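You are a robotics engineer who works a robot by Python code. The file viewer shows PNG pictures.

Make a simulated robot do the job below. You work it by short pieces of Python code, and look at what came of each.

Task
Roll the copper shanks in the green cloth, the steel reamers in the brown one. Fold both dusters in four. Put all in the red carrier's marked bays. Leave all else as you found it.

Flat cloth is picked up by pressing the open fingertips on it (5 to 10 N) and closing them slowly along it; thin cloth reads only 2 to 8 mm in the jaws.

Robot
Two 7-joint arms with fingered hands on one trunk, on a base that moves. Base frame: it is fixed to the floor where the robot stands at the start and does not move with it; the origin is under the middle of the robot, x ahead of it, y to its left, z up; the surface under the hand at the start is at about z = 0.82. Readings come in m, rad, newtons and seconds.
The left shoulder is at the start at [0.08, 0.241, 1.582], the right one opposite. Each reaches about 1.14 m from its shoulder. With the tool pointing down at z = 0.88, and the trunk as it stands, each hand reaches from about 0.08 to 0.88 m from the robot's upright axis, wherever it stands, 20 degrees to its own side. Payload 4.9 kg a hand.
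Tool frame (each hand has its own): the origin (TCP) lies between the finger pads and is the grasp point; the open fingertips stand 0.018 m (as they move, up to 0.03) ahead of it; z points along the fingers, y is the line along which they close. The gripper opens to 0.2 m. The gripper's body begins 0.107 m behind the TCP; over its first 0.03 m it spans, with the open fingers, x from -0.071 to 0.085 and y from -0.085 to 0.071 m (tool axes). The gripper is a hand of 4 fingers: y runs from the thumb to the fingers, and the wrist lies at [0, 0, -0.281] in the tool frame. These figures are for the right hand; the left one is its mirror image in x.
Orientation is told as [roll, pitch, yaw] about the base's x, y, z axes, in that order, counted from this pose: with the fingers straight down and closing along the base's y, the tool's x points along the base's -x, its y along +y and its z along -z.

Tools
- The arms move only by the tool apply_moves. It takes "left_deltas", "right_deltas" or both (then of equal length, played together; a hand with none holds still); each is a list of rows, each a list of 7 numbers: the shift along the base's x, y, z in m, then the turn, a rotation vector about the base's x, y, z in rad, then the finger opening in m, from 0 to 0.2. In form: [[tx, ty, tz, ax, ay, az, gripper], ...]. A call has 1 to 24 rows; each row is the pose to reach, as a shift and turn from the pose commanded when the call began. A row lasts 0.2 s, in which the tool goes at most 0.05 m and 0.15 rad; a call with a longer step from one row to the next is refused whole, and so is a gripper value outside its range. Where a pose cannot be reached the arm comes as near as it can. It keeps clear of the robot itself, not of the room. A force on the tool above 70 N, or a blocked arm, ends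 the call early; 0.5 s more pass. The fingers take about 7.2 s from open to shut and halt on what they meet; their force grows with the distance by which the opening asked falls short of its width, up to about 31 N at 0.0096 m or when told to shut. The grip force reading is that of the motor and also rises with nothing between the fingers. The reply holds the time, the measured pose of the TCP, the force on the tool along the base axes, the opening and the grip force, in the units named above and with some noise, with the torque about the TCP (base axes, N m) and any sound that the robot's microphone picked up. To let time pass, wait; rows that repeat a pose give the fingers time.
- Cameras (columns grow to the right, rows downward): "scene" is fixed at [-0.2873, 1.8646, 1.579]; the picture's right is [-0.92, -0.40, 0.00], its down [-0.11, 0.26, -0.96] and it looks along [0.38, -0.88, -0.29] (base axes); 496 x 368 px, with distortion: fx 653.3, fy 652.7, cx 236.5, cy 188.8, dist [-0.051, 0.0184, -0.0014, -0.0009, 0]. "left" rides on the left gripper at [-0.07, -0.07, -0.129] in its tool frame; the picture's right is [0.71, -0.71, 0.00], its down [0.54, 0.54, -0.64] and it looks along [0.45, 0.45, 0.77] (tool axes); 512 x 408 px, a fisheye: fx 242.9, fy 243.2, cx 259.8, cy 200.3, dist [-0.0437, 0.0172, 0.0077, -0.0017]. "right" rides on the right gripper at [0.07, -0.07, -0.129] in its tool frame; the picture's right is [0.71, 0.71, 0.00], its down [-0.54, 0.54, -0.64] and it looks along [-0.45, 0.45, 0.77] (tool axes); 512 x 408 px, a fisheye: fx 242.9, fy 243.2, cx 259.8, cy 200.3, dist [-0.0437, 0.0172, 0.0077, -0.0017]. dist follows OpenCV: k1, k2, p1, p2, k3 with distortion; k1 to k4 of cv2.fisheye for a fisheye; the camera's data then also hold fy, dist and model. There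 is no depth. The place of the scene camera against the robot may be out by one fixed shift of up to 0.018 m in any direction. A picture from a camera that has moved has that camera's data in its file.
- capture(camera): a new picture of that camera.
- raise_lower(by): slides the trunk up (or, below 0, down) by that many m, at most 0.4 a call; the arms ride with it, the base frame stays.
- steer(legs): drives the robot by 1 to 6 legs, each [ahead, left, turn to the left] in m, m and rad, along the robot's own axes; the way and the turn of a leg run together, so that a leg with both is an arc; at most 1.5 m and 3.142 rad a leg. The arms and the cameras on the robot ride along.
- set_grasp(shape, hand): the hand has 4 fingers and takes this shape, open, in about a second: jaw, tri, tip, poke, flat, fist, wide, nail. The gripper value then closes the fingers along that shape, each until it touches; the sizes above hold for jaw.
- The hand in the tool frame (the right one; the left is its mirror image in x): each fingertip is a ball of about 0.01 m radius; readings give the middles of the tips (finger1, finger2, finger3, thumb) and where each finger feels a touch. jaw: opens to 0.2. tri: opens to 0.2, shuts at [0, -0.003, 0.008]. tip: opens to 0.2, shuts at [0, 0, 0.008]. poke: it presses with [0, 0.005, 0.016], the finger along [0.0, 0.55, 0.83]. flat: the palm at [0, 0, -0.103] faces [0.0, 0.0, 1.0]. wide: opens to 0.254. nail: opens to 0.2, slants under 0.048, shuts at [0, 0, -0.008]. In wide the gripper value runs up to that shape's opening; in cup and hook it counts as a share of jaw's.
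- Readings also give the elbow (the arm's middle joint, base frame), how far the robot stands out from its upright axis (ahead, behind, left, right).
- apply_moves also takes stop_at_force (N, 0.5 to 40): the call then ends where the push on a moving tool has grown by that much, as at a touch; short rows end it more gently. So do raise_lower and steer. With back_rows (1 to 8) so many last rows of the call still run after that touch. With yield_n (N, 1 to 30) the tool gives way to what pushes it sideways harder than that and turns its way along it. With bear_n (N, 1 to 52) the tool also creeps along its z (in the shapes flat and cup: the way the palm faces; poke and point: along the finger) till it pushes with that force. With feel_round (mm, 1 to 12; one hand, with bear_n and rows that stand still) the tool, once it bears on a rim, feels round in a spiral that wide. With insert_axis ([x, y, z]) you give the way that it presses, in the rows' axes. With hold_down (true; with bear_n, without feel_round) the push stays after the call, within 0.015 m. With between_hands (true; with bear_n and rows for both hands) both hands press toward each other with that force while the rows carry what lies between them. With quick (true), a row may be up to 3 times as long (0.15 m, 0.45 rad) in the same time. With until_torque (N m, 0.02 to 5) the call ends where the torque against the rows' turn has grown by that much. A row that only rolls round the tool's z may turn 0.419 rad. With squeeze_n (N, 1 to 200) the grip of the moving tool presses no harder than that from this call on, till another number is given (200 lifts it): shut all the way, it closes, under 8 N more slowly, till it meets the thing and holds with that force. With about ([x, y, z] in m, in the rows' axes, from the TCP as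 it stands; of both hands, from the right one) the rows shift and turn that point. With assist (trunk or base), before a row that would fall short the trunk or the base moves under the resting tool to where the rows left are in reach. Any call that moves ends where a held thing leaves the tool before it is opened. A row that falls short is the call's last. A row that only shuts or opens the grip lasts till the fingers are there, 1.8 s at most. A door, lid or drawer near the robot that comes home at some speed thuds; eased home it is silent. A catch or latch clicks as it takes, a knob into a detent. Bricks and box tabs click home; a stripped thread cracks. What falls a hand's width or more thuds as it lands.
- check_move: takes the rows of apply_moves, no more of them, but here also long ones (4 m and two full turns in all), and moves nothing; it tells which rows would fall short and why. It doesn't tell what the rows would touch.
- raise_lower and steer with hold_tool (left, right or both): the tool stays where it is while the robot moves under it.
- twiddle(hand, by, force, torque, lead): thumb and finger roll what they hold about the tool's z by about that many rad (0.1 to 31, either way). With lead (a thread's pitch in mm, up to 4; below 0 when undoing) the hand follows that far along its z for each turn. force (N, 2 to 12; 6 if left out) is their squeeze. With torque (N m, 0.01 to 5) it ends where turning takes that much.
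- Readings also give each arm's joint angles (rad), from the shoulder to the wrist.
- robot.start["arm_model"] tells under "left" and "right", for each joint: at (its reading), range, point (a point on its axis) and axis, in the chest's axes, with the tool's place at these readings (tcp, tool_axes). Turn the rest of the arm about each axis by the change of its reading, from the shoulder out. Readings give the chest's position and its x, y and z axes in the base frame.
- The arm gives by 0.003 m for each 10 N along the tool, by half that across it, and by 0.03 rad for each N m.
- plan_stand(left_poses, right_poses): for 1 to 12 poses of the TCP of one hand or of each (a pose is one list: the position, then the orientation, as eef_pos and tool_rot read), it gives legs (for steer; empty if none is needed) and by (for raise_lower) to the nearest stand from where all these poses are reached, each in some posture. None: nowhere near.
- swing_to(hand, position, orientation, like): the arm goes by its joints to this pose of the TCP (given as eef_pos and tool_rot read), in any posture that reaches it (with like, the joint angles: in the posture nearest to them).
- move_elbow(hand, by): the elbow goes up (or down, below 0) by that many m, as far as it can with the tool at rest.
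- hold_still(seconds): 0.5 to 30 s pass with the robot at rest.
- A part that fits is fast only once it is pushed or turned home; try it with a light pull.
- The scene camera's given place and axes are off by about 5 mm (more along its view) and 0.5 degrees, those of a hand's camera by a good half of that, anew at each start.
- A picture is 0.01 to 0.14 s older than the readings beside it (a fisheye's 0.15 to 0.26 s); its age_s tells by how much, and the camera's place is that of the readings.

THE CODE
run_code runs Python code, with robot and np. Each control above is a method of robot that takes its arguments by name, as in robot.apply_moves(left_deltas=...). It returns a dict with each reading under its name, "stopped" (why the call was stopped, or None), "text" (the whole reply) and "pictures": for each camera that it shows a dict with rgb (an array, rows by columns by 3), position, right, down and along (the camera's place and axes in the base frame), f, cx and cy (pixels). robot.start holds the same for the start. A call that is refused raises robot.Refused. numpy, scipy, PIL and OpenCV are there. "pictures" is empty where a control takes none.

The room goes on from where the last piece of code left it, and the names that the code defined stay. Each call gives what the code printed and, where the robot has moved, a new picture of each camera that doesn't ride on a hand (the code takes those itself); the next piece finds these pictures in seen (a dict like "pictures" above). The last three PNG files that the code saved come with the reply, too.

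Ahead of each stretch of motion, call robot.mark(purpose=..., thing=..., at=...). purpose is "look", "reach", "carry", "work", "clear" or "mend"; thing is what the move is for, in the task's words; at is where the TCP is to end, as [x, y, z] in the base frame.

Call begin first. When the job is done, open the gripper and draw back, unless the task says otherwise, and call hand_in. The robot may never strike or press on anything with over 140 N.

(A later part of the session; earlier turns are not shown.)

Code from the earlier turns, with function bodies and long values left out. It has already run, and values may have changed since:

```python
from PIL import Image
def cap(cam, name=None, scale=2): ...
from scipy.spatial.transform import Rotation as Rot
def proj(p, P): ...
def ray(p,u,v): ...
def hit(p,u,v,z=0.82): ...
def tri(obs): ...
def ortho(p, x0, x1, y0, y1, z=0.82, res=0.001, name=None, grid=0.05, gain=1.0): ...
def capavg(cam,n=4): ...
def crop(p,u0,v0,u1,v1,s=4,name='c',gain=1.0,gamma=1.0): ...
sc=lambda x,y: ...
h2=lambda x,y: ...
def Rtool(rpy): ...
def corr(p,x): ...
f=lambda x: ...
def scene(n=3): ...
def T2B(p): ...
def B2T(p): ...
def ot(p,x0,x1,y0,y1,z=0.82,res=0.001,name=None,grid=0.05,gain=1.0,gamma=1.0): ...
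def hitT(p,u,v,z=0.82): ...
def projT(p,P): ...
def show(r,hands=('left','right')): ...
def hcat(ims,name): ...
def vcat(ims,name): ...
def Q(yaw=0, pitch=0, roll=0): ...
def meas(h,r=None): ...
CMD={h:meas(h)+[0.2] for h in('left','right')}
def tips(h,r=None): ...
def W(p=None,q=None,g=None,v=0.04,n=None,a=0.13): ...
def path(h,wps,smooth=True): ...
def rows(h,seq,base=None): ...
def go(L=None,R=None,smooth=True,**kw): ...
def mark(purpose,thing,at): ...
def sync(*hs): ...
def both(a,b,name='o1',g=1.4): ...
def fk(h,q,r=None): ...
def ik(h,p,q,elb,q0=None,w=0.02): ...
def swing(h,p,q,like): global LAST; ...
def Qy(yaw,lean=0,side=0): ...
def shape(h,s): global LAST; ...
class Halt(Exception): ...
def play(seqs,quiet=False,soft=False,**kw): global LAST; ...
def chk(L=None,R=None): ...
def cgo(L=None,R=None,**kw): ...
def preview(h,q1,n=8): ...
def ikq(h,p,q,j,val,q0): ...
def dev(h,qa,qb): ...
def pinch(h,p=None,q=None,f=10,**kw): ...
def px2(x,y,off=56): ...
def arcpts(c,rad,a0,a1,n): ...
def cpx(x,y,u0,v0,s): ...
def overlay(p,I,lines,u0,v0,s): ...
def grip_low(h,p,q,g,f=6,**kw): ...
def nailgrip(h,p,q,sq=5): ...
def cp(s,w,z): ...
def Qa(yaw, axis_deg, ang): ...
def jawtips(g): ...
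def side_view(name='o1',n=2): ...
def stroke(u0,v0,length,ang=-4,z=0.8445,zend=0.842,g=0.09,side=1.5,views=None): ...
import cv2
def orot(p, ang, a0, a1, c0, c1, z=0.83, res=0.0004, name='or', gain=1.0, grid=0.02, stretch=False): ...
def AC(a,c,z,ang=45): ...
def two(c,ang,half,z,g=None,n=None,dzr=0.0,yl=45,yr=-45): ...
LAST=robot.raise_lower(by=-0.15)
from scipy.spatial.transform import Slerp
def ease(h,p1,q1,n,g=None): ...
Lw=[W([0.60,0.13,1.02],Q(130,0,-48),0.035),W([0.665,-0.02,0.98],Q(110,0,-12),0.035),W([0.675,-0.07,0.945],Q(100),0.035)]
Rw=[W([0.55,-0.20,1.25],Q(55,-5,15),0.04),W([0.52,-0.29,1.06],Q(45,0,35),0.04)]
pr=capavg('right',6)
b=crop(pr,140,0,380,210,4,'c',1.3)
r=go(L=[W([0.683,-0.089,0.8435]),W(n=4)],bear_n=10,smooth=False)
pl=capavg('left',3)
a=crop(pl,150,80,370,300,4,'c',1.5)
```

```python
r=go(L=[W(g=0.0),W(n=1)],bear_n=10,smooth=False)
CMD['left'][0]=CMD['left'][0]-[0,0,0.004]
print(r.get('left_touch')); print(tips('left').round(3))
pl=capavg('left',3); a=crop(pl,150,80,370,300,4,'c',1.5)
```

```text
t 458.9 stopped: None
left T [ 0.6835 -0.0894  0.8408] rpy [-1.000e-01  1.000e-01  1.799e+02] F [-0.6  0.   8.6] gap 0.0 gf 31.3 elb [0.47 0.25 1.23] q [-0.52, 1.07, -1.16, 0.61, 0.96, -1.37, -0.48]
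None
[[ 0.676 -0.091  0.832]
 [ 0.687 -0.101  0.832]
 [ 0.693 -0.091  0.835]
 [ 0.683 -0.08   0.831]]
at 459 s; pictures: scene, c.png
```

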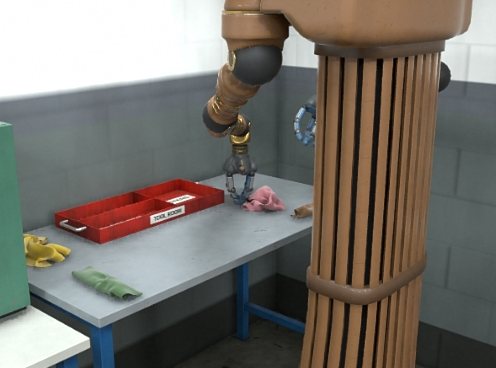

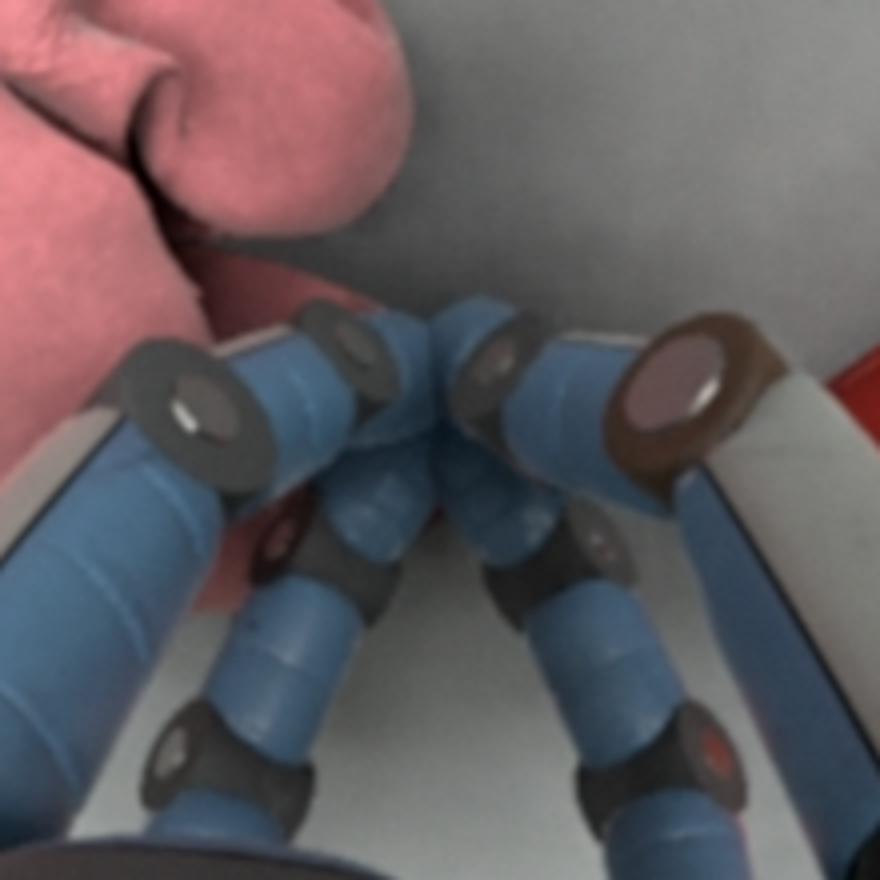

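```python
from scipy.interpolate import CubicSpline
def spl(h,pts,qs,n,g=None,pad0=0,pad1=0):
    # eased spline through points; qs: Rot for each point
    p0,q0,_=CMD[h]; P=np.array([p0]+[np.array(p,float) for p in pts]); QQ=Rot.concatenate([q0]+list(qs))
    d=np.r_[0,np.cumsum(np.maximum(np.linalg.norm(np.diff(P,axis=0),axis=1),0.2*(QQ[1:]*QQ[:-1].inv()).magnitude())+1e-6)]; d/=d[-1]
    cs=CubicSpline(d,P,bc_type='natural'); sl=Slerp(d,QQ); out=[W(n=pad0)] if pad0 else []
    for i in range(1,n+1):
        t=i/n; s=0.5*(t*t*(3-2*t))+0.5*(t-np.sin(2*np.pi*t)/(2*np.pi))*0.0+0.5*t if False else t*t*(3-2*t)
        out.append(W(cs(s),sl(min(s,1.0)),g,v=0.05,a=0.15))
    if pad1: out.append(W(n=pad1))
    return out
mark('carry','pink duster',[0.56,0.22,1.28])
Lw=spl('left',[[0.675,-0.088,0.95],[0.62,0.02,1.17],[0.56,0.22,1.28]],[Q(180),Q(180,-5),Q(180,-12)],24)
Rw=spl('right',[[0.55,-0.10,1.04]],[Q(45,-10,55)],12,pad0=12)
r=cgo(Lw,Rw,smooth=False)
ps=scene(1); pl=capavg('left',1); pr=capavg('right',1)
a=crop(ps,170,60,270,230,6,'sc',1.0)
b=crop(pr,130,0,390,340,3,'c',1.3)
hcat([a,b],'o2')
crop(pl,150,0,370,220,4,'c',1.4)
```

```text
['every row is in reach']
t 464.8 stopped: None
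left T [0.5593 0.2216 1.2808] rpy [1.000e-01 1.190e+01 1.801e+02] F [-1.7  1.1  0.2] gap 0.0 gf 31.1 elb [0.56 0.63 1.51] q [0.43, 1.74, -1.35, 2.21, 1.63, -1.69, 0.22]
right T [ 0.5492 -0.1005  1.0398] rpy [ 40.3 -42.7  28.5] F [-2.4 -2.1 -0.5] gap 0.0403 gf 0.0 elb [ 0.09 -0.37  1.19] q [1.8, 1.03, -1.74, 1.97, 1.93, -1.31, -2.26]
at 465 s; pictures: scene, sc.png, o2.png, c.png
```

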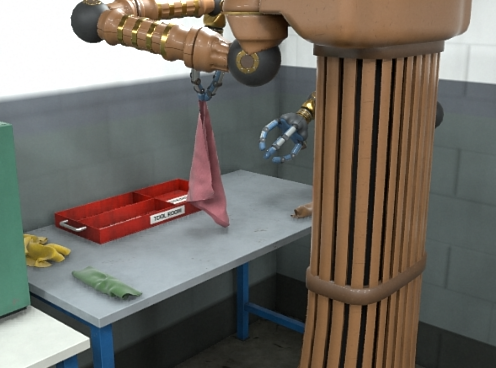

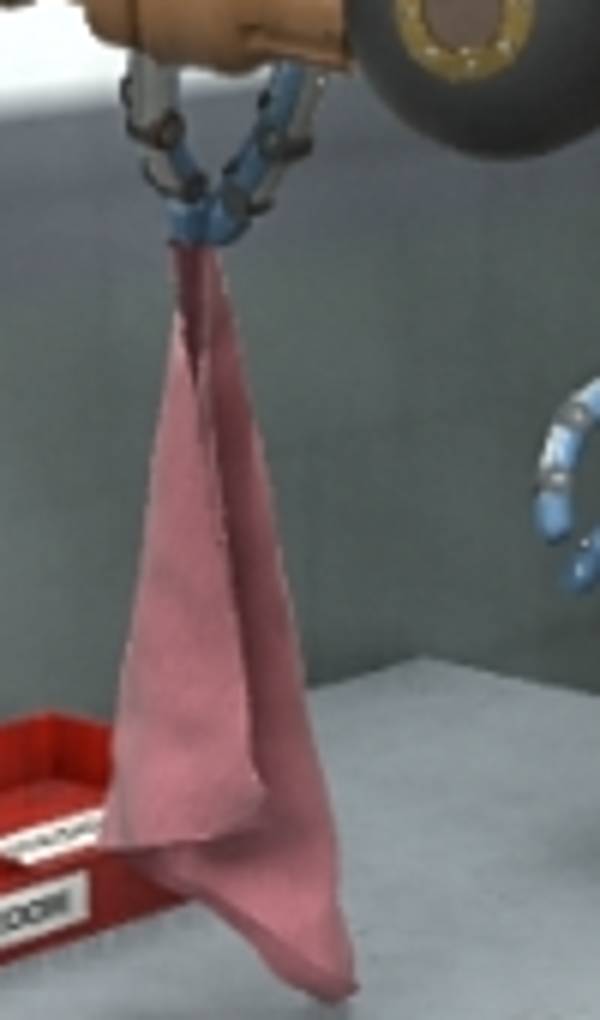

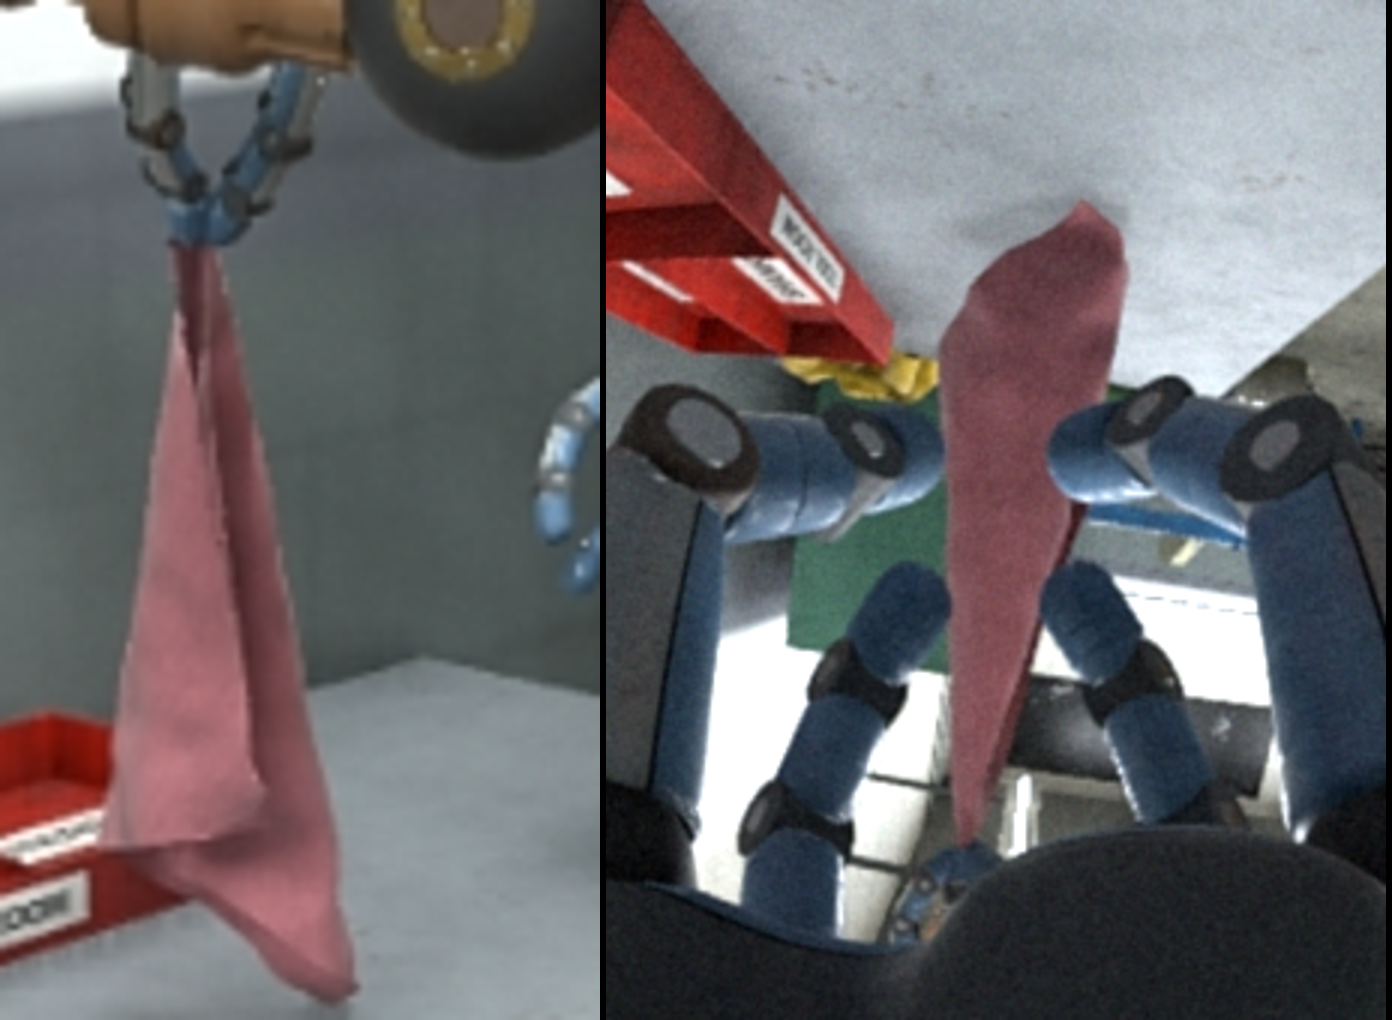

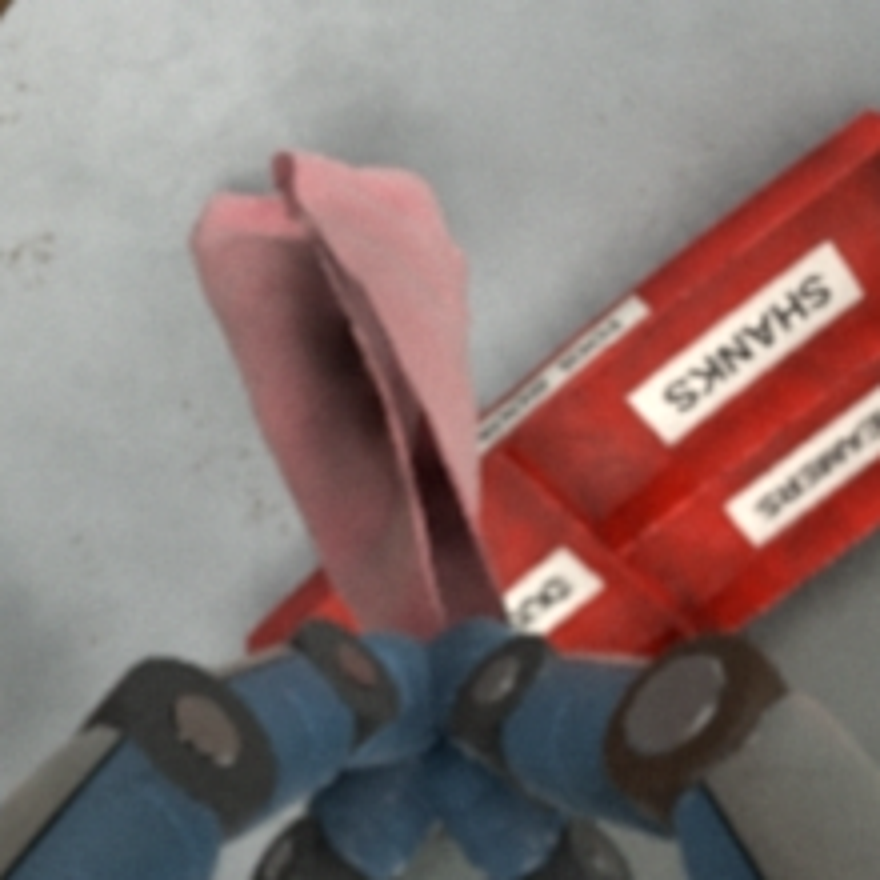

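```python
ps=scene(6); pl=capavg('left',4); pr=capavg('right',4)
a=crop(ps,180,130,240,232,10,'sc',1.0)
b=crop(pl,190,20,290,170,7,'c',1.5)
hcat([a,b],'o2')
print(LAST['clock'])
```

```text
464.8
at 469 s; pictures: sc.png, c.png, o2.png
```

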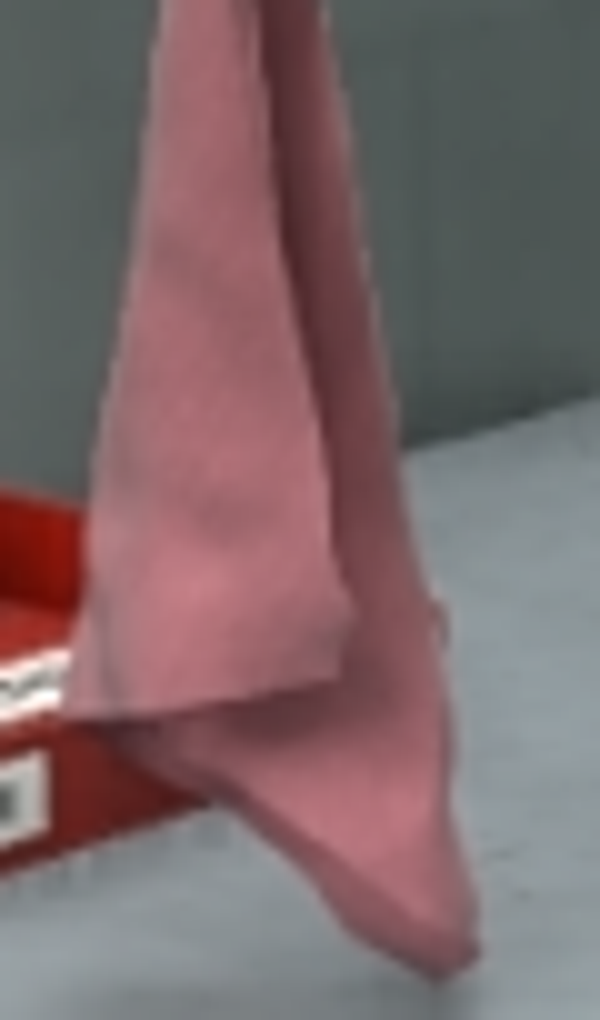

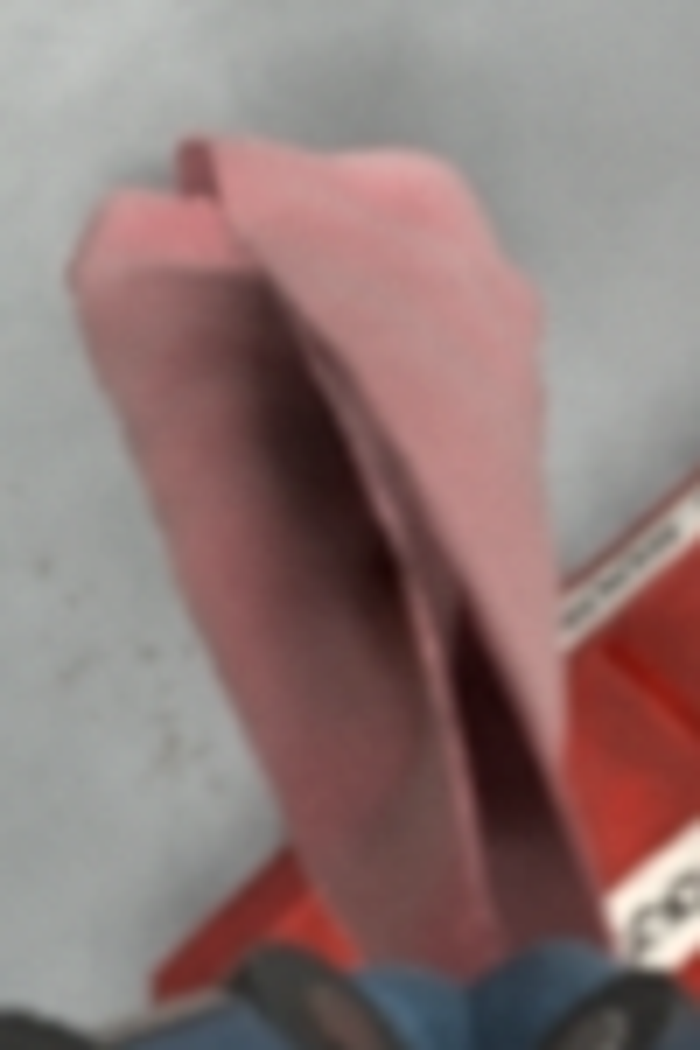

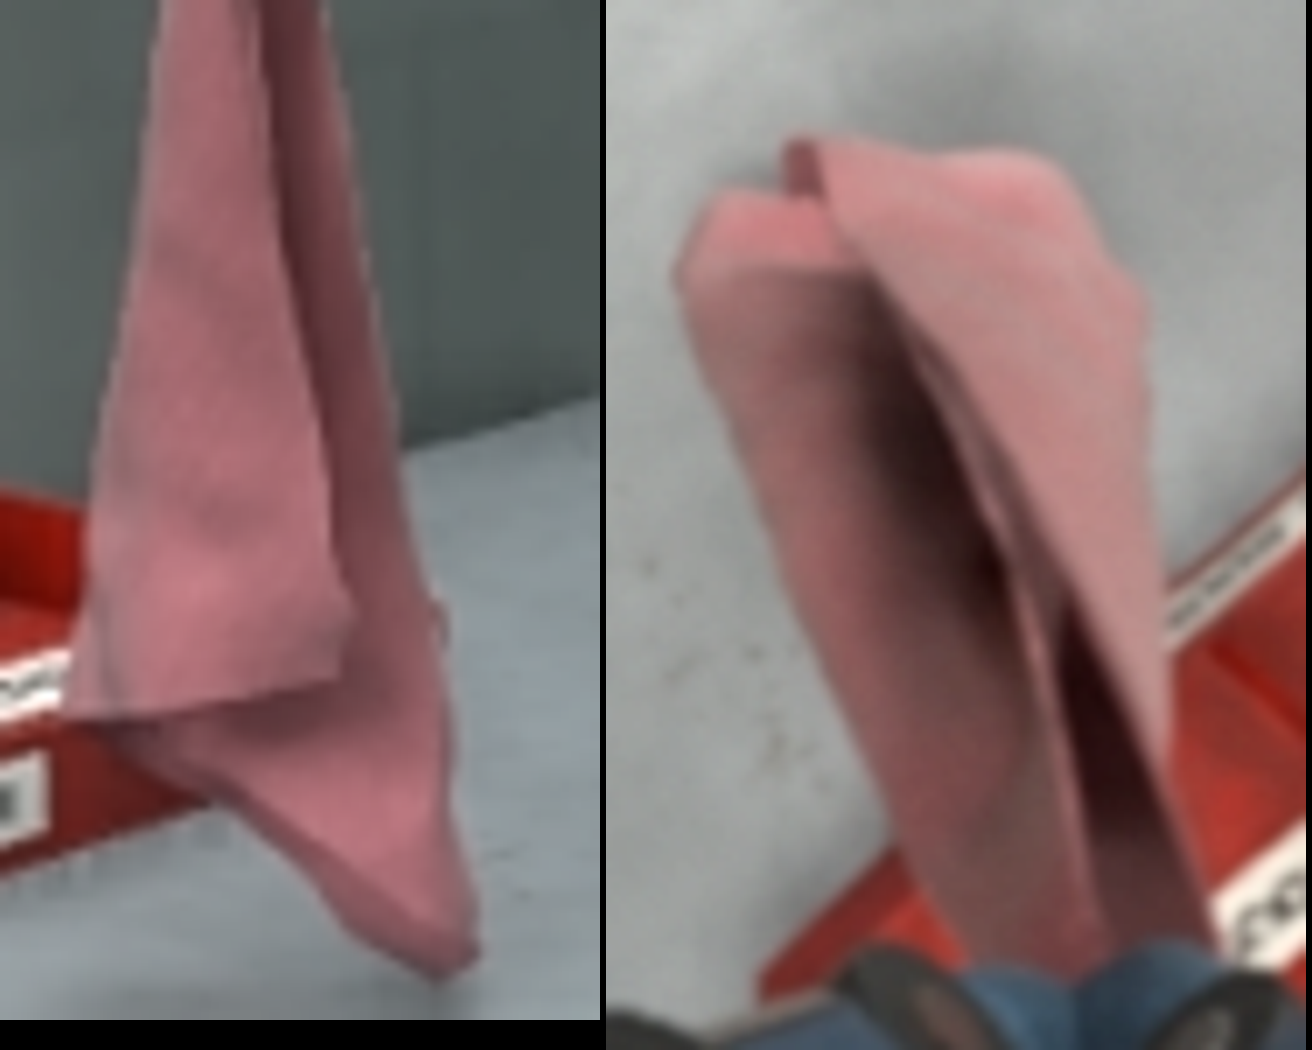

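```python
S=lambda x,y:(ps,)+cpx(x,y,180,130,10); Lc=lambda x,y:(pl,)+cpx(x,y,190,20,7)
for n,o in [('A kink',[S(355,620),Lc(205,138)]),('A low',[S(340,675),Lc(182,160)]),('low',[S(440,982),Lc(115,192)]),('low2',[S(480,955),Lc(70,275)]),('far bulge',[S(62,712),Lc(440,160)]),('far bulge2',[S(62,712),Lc(535,300)])]:
    X,e=tri(o); print(n,B2T(X).round(3),e)
print(B2T(pl['position']).round(3),B2T(pr['position']).round(3)); print(tips('left').round(3))
```

```text
A kink [0.508 0.236 0.976] [array([-0.5,  0.1]), array([-1.,  0.])]
A low [0.513 0.229 0.955] [array([1.2, 0. ]), array([ 2.2, -0.2])]
low [0.514 0.188 0.84 ] [array([-0. ,  0.1]), array([-0.1, -0. ])]
low2 [0.522 0.157 0.839] [array([0.3, 0. ]), array([ 0.4, -0.1])]
far bulge [0.573 0.278 0.94 ] [array([4.8, 0.6]), array([8.4, 0.2])]
far bulge2 [0.615 0.256 0.928] [array([0.5, 0.1]), array([0.7, 0. ])]
[0.464 0.291 1.392] [ 0.538 -0.263  1.031]
[[0.554 0.22  1.271]
 [0.563 0.211 1.273]
 [0.57  0.22  1.277]
 [0.561 0.231 1.272]]
at 469 s; pictures: none, as the robot has not moved
```

```python
def Qp(az,down,camup=False,rollz=0,h='right'):
    # fingers point to azimuth az, `down` degrees below level; camera under the hand (or on top)
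    yaw=(az+180+135 if h=='right' else az+180+45)+(180 if camup else 0)+rollz
    return Qa(yaw,az+270,90-down)
mark('reach','pink duster, second corner',[0.50,0.13,1.02])
Lw=spl('left',[[0.60,0.22,1.31]],[Q(210,-15)],15)
Rw=spl('right',[[0.50,0.13,1.02]],[Qp(58,20)],15)
r=cgo(Lw,Rw,smooth=False)
ps=scene(1); pl=capavg('left',1); pr=capavg('right',1)
a=crop(ps,160,50,260,230,6,'sc',1.0)
b=crop(pr,150,0,370,340,3,'c',1.5)
hcat([a,b],'o2')
crop(pl,150,0,370,220,4,'c',1.4)
```

```text
['every row is in reach']
t 472.7 stopped: None
left T [0.5997 0.2215 1.3103] rpy [   7.8   12.7 -149.1] F [-0.2  0.3 -0.2] gap 0.0012 gf 0.1 elb [0.55 0.64 1.53] q [0.44, 1.78, -1.32, 2.14, 1.62, -1.7, 0.66]
right T [0.4998 0.129  1.0196] rpy [ 62.5 -41.7 -12.8] F [-0.1 -1.7  1.2] gap 0.0403 gf 0.1 elb [ 0.22 -0.42  1.33] q [1.44, 1.42, -2.53, 2.39, 1.87, 0.25, -1.88]
at 473 s; pictures: scene, sc.png, o2.png, c.png
```

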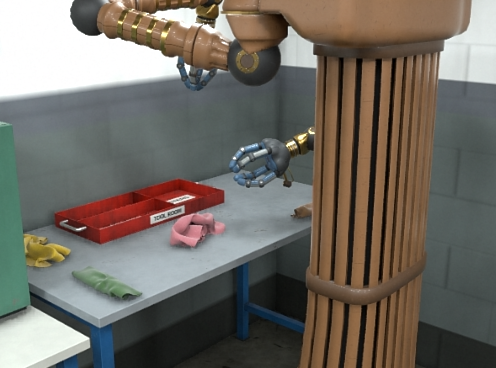

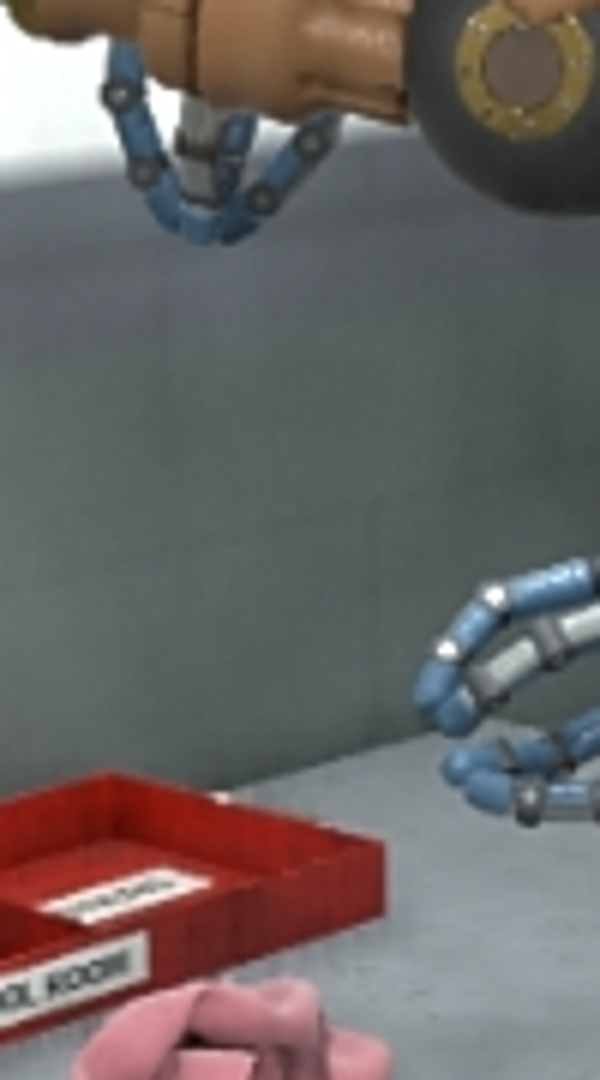

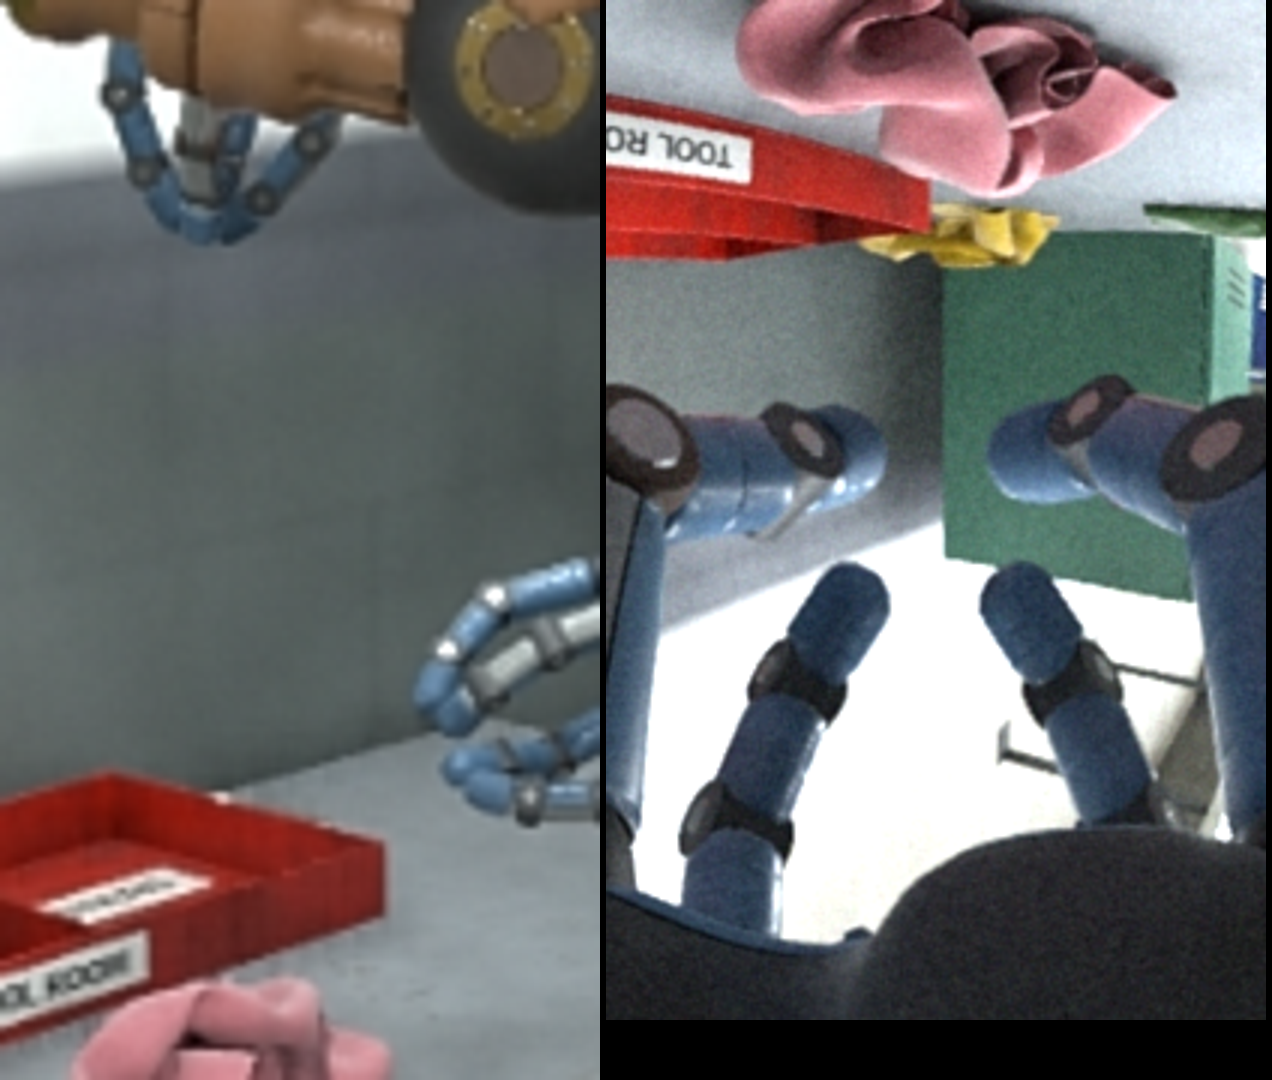

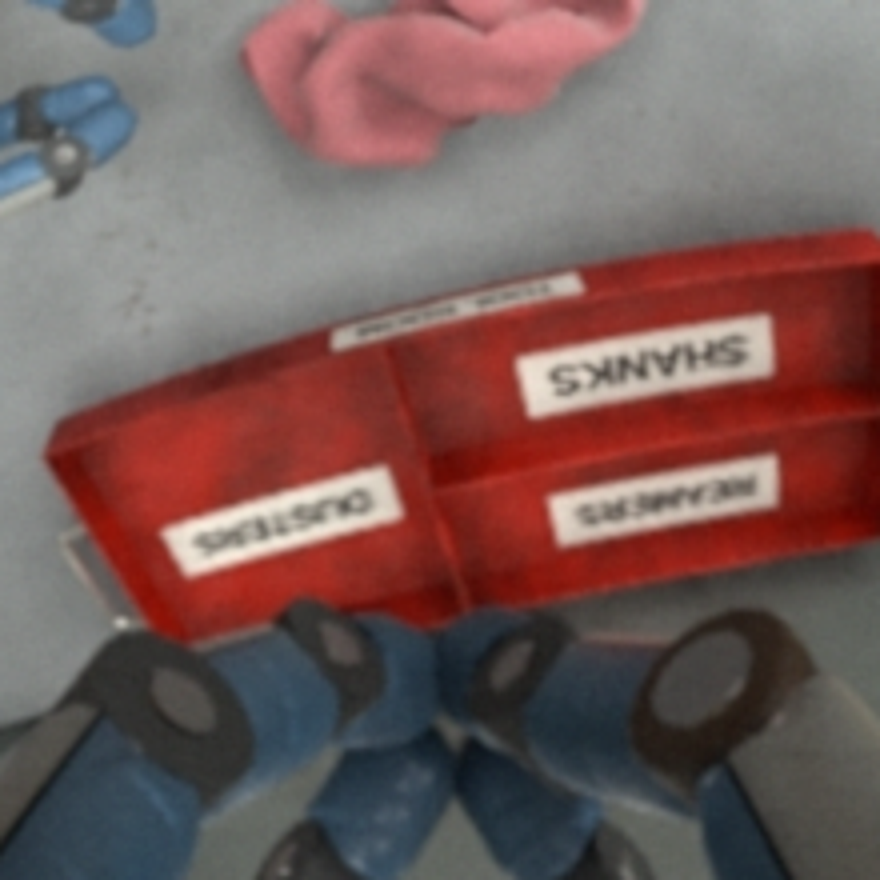

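```python
ps=scene(10); pl=capavg('left',8); pr=capavg('right',8)
a=crop(ps,163,205,233,255,16,'sc',1.0)
b=crop(pr,185,0,350,75,7,'c',1.2)
vcat([a,b],'o2')
crop(pl,195,0,335,60,8,'c',1.4)
```

```text
at 473 s; pictures: sc.png, o2.png, c.png
```

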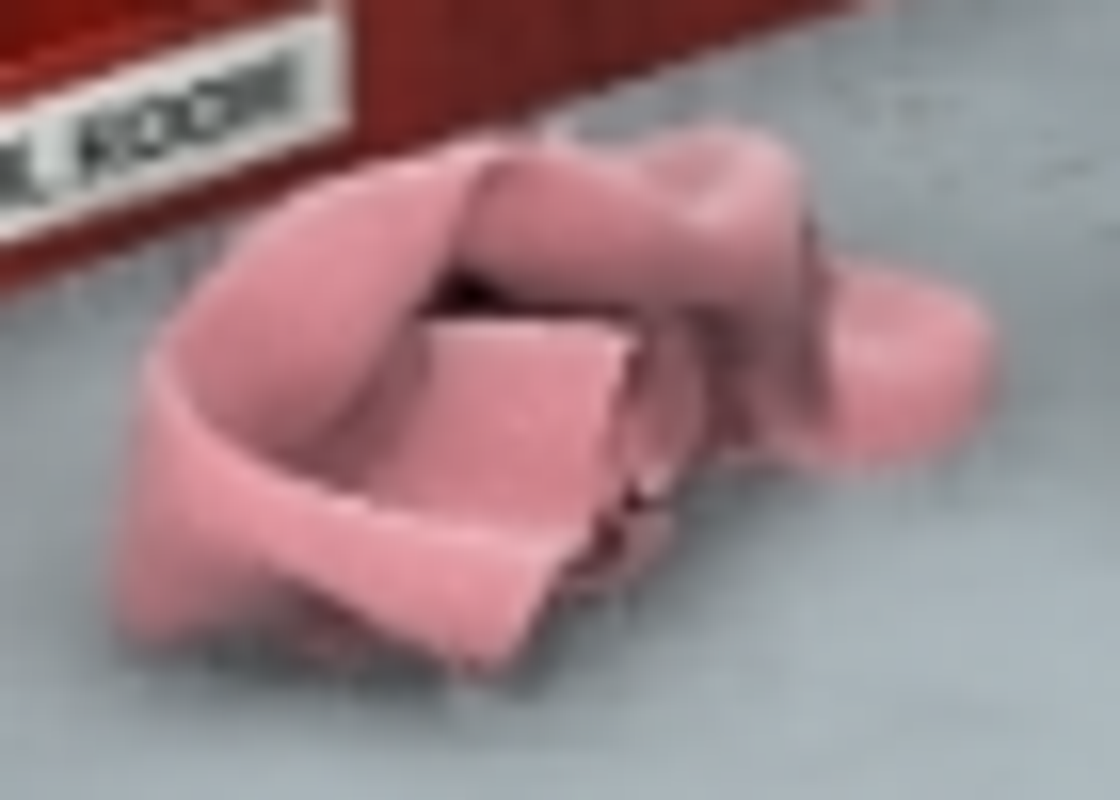

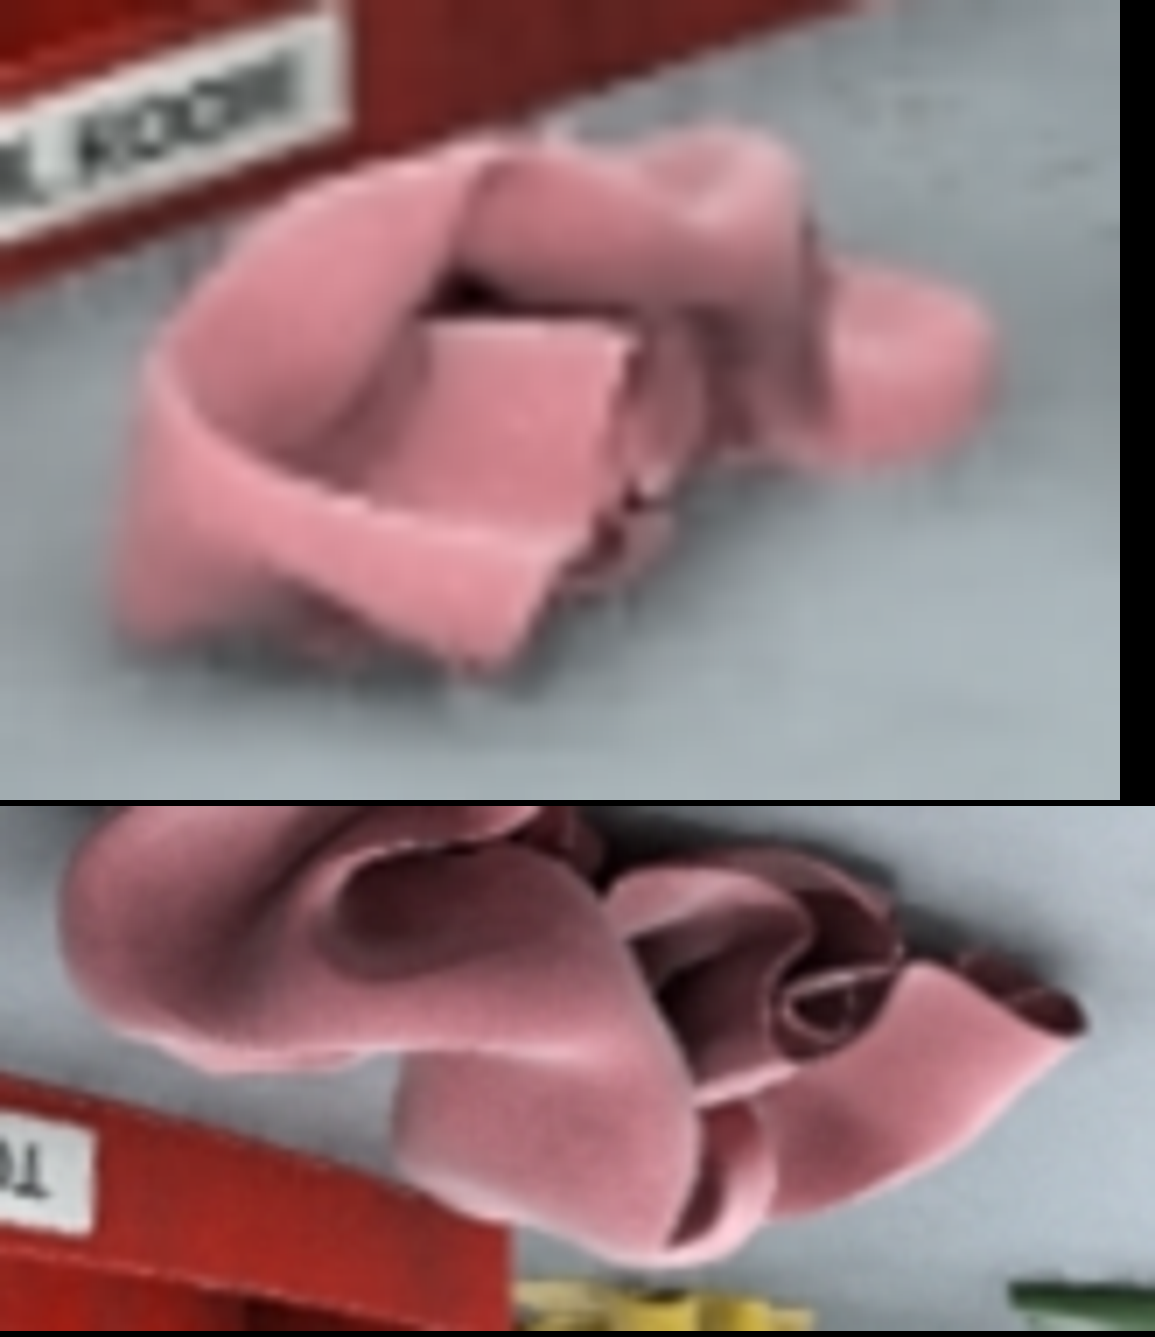

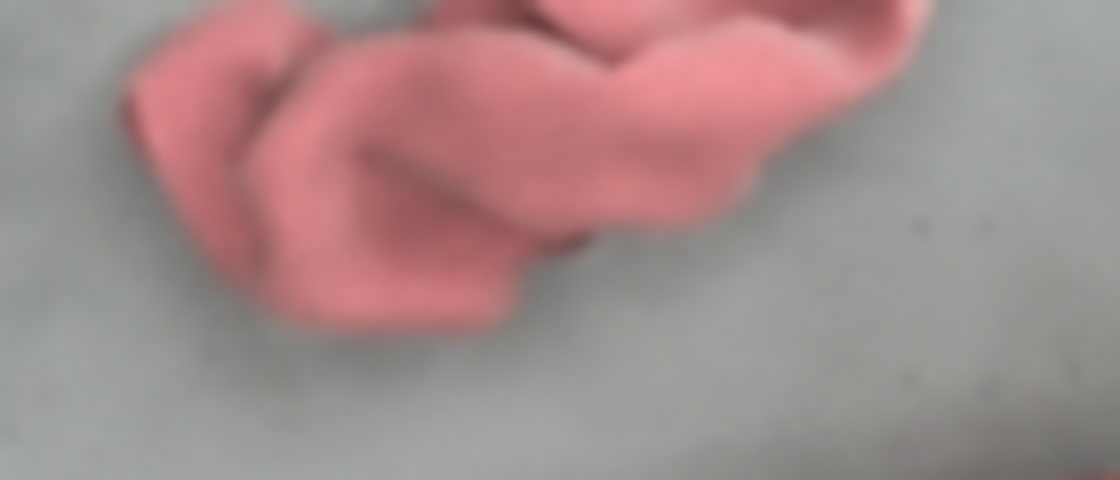

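```python
sync()
mark('mend','pink duster',[0.57,0.225,1.04])
Lw=spl('left',[[0.57,0.225,1.04]],[Q(150)],13,g=0.06)
Rw=spl('right',[[0.49,0.07,1.0]],[Qp(65,48)],10,g=0.06)
r=cgo(Lw,Rw,smooth=False)
pl=capavg('left',8); pr=capavg('right',8)
crop(pl,150,0,370,170,6,'c',1.4)
crop(pr,150,0,370,170,6,'c2',1.2)
ot(pl,0.43,0.70,0.10,0.42,z=0.845,res=0.0003,name='o1',gain=1.3,grid=0.05)
```

```text
['every row is in reach']
t 475.8 stopped: None
left T [0.5688 0.2254 1.0403] rpy [ -0.2   0.3 150. ] F [-0.4  0.3 -0.4] gap 0.0609 gf 0.1 elb [0.56 0.64 1.38] q [0.44, 1.47, -1.76, 2.08, 1.38, -1.46, -0.43]
right T [0.49   0.0711 1.0001] rpy [ 32.8 -28.5  11.1] F [-1.4  0.1  0.7] gap 0.06 gf 0.0 elb [ 0.37 -0.37  1.52] q [1.06, 1.86, -2.56, 2.48, 2.69, 0.31, -2.3]
at 476 s; pictures: scene, c.png, c2.png, o1.png
```

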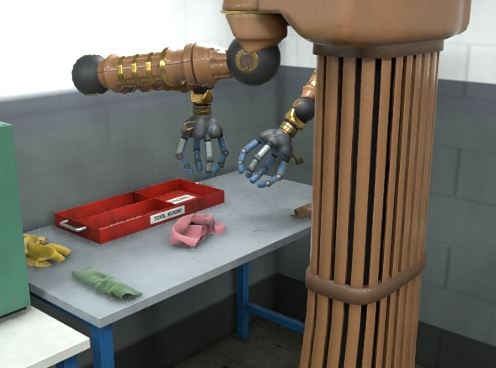

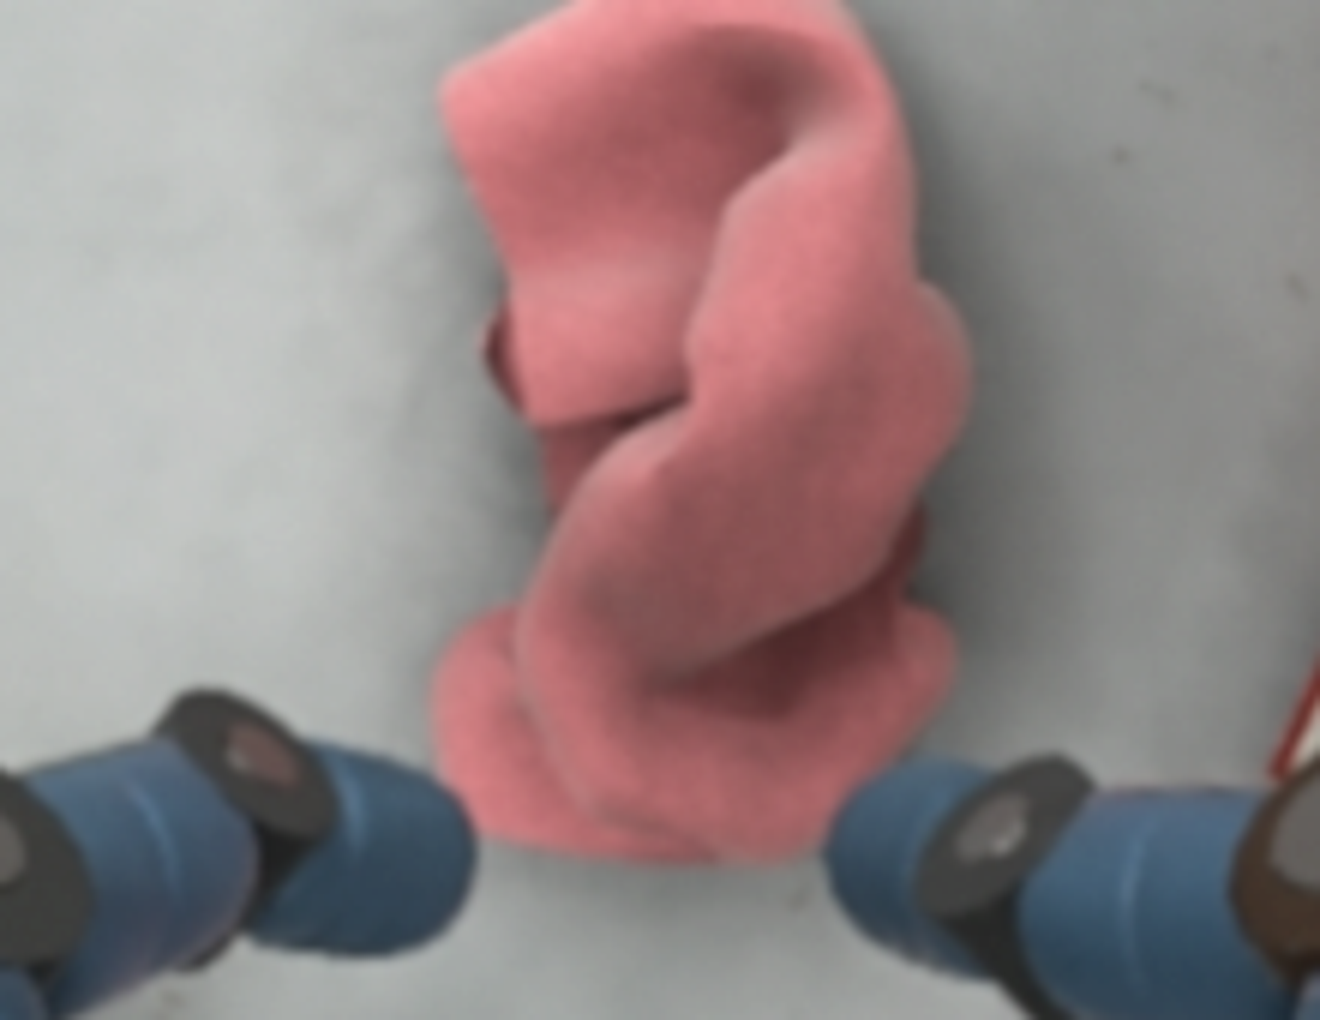

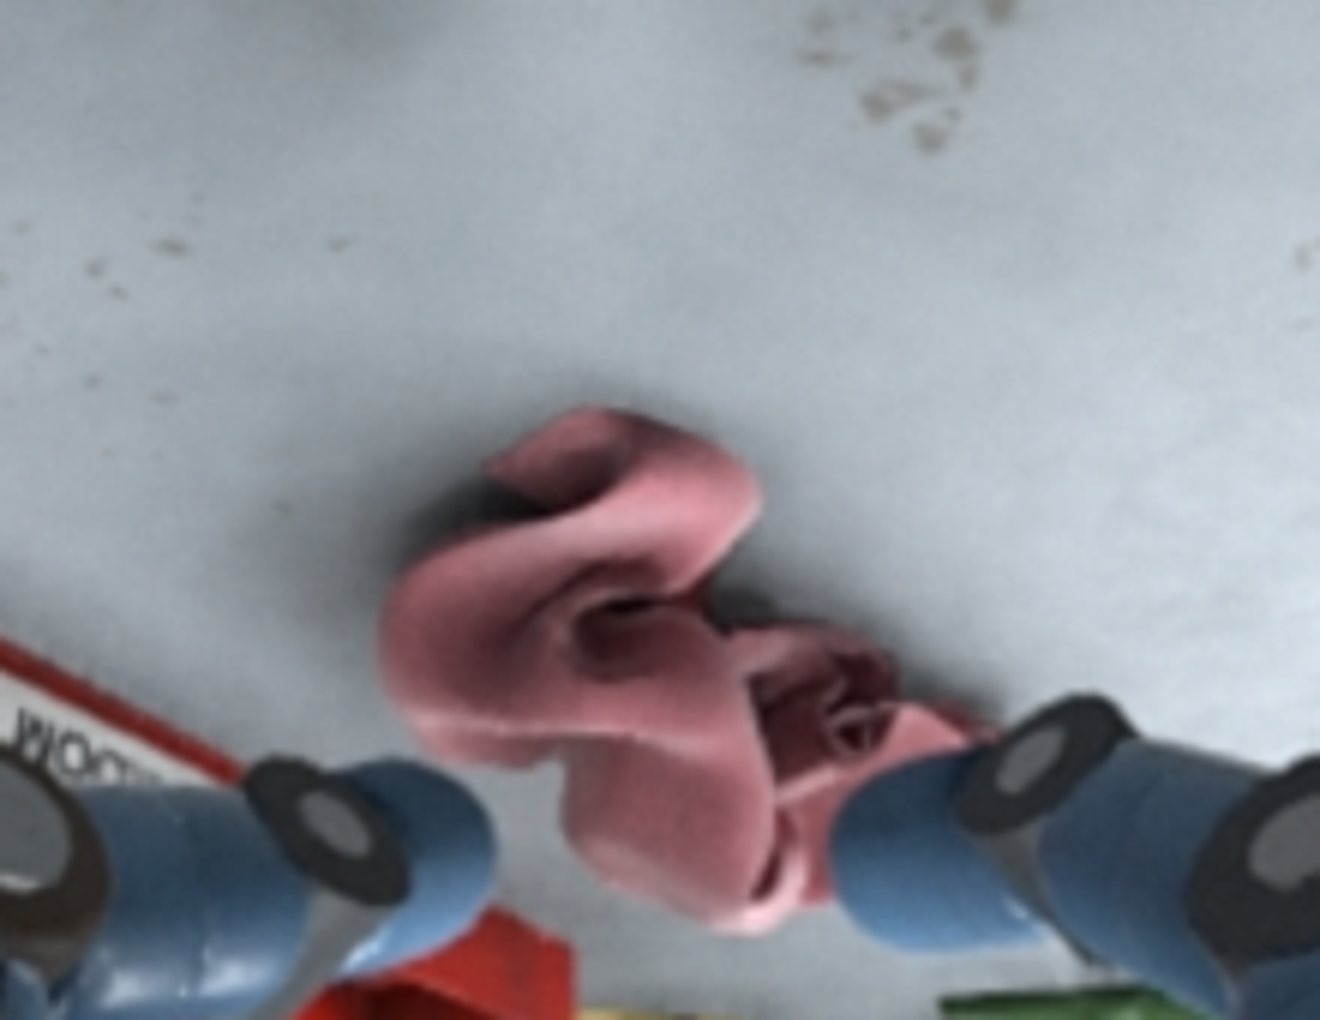

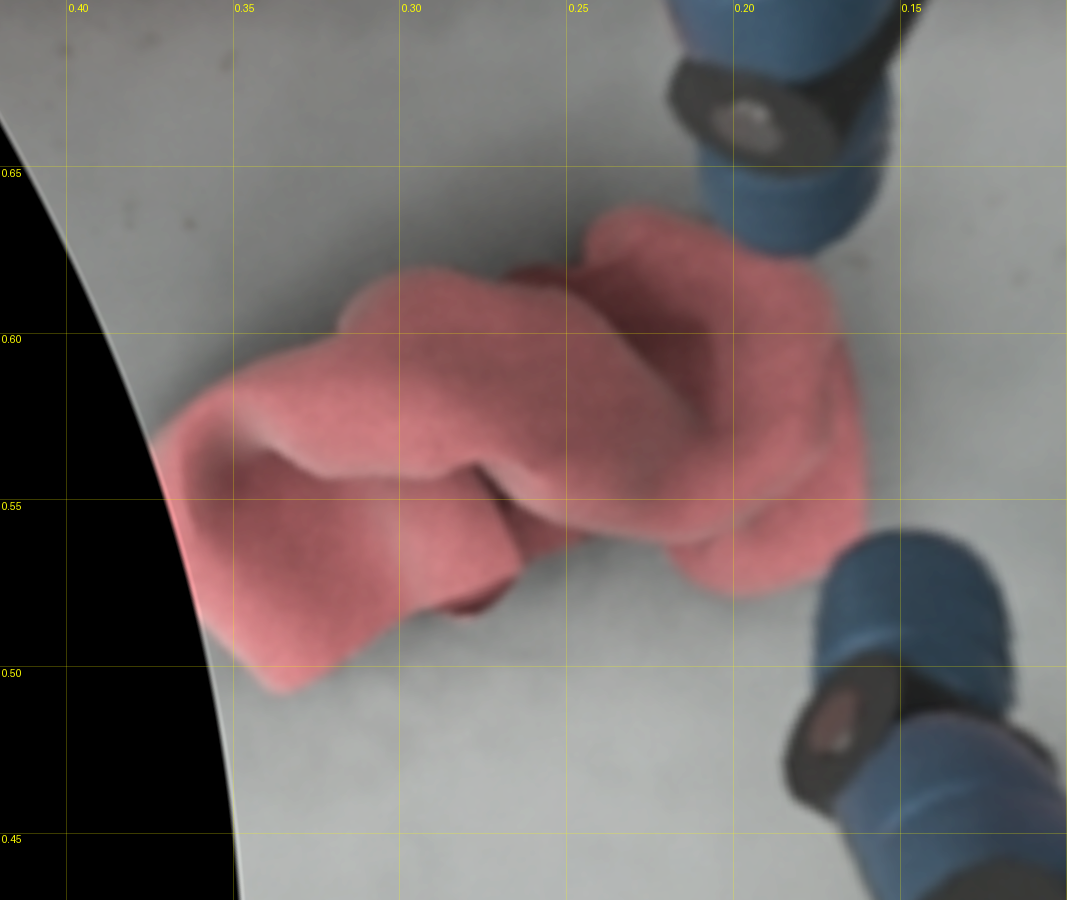

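```python
from scipy.ndimage import gaussian_filter
def capf(cam,n=12):
    ps_=[robot.capture(camera=cam)['pictures'][cam] for i in range(n)]
    p=dict(ps_[-1]); p['f32']=np.mean([q['rgb'].astype(float) for q in ps_],0); p['rgb']=p['f32'].round().astype(np.uint8); return p
def sharp(p,u0,v0,u1,v1,s=8,name='c',gain=1.0,amt=1.5,sig=1.2,gamma=1.0):
    a=p.get('f32',p['rgb'].astype(float)); b=gaussian_filter(a,(sig,sig,0)); a=(a+amt*(a-b))[v0:v1,u0:u1]/255
    a=cv2.resize(a,None,fx=s,fy=s,interpolation=cv2.INTER_LANCZOS4)
    I=Image.fromarray((np.clip(a*gain,0,1)**gamma*255).astype(np.uint8)); I.save(name+'.png'); return I
pr=capf('right',20); pl=capf('left',20); pss=capf('scene',20)
a=sharp(pr,255,90,325,160,12,'c',1.4,gamma=0.8).rotate(180)
b=sharp(pl,215,0,300,100,9,'c',1.4,gamma=0.9)
hcat([a,b],'o1')
sharp(pss,165,208,230,252,18,'sc',1.0,amt=1.0)
```

```text
at 476 s; pictures: c.png, o1.png, sc.png
```

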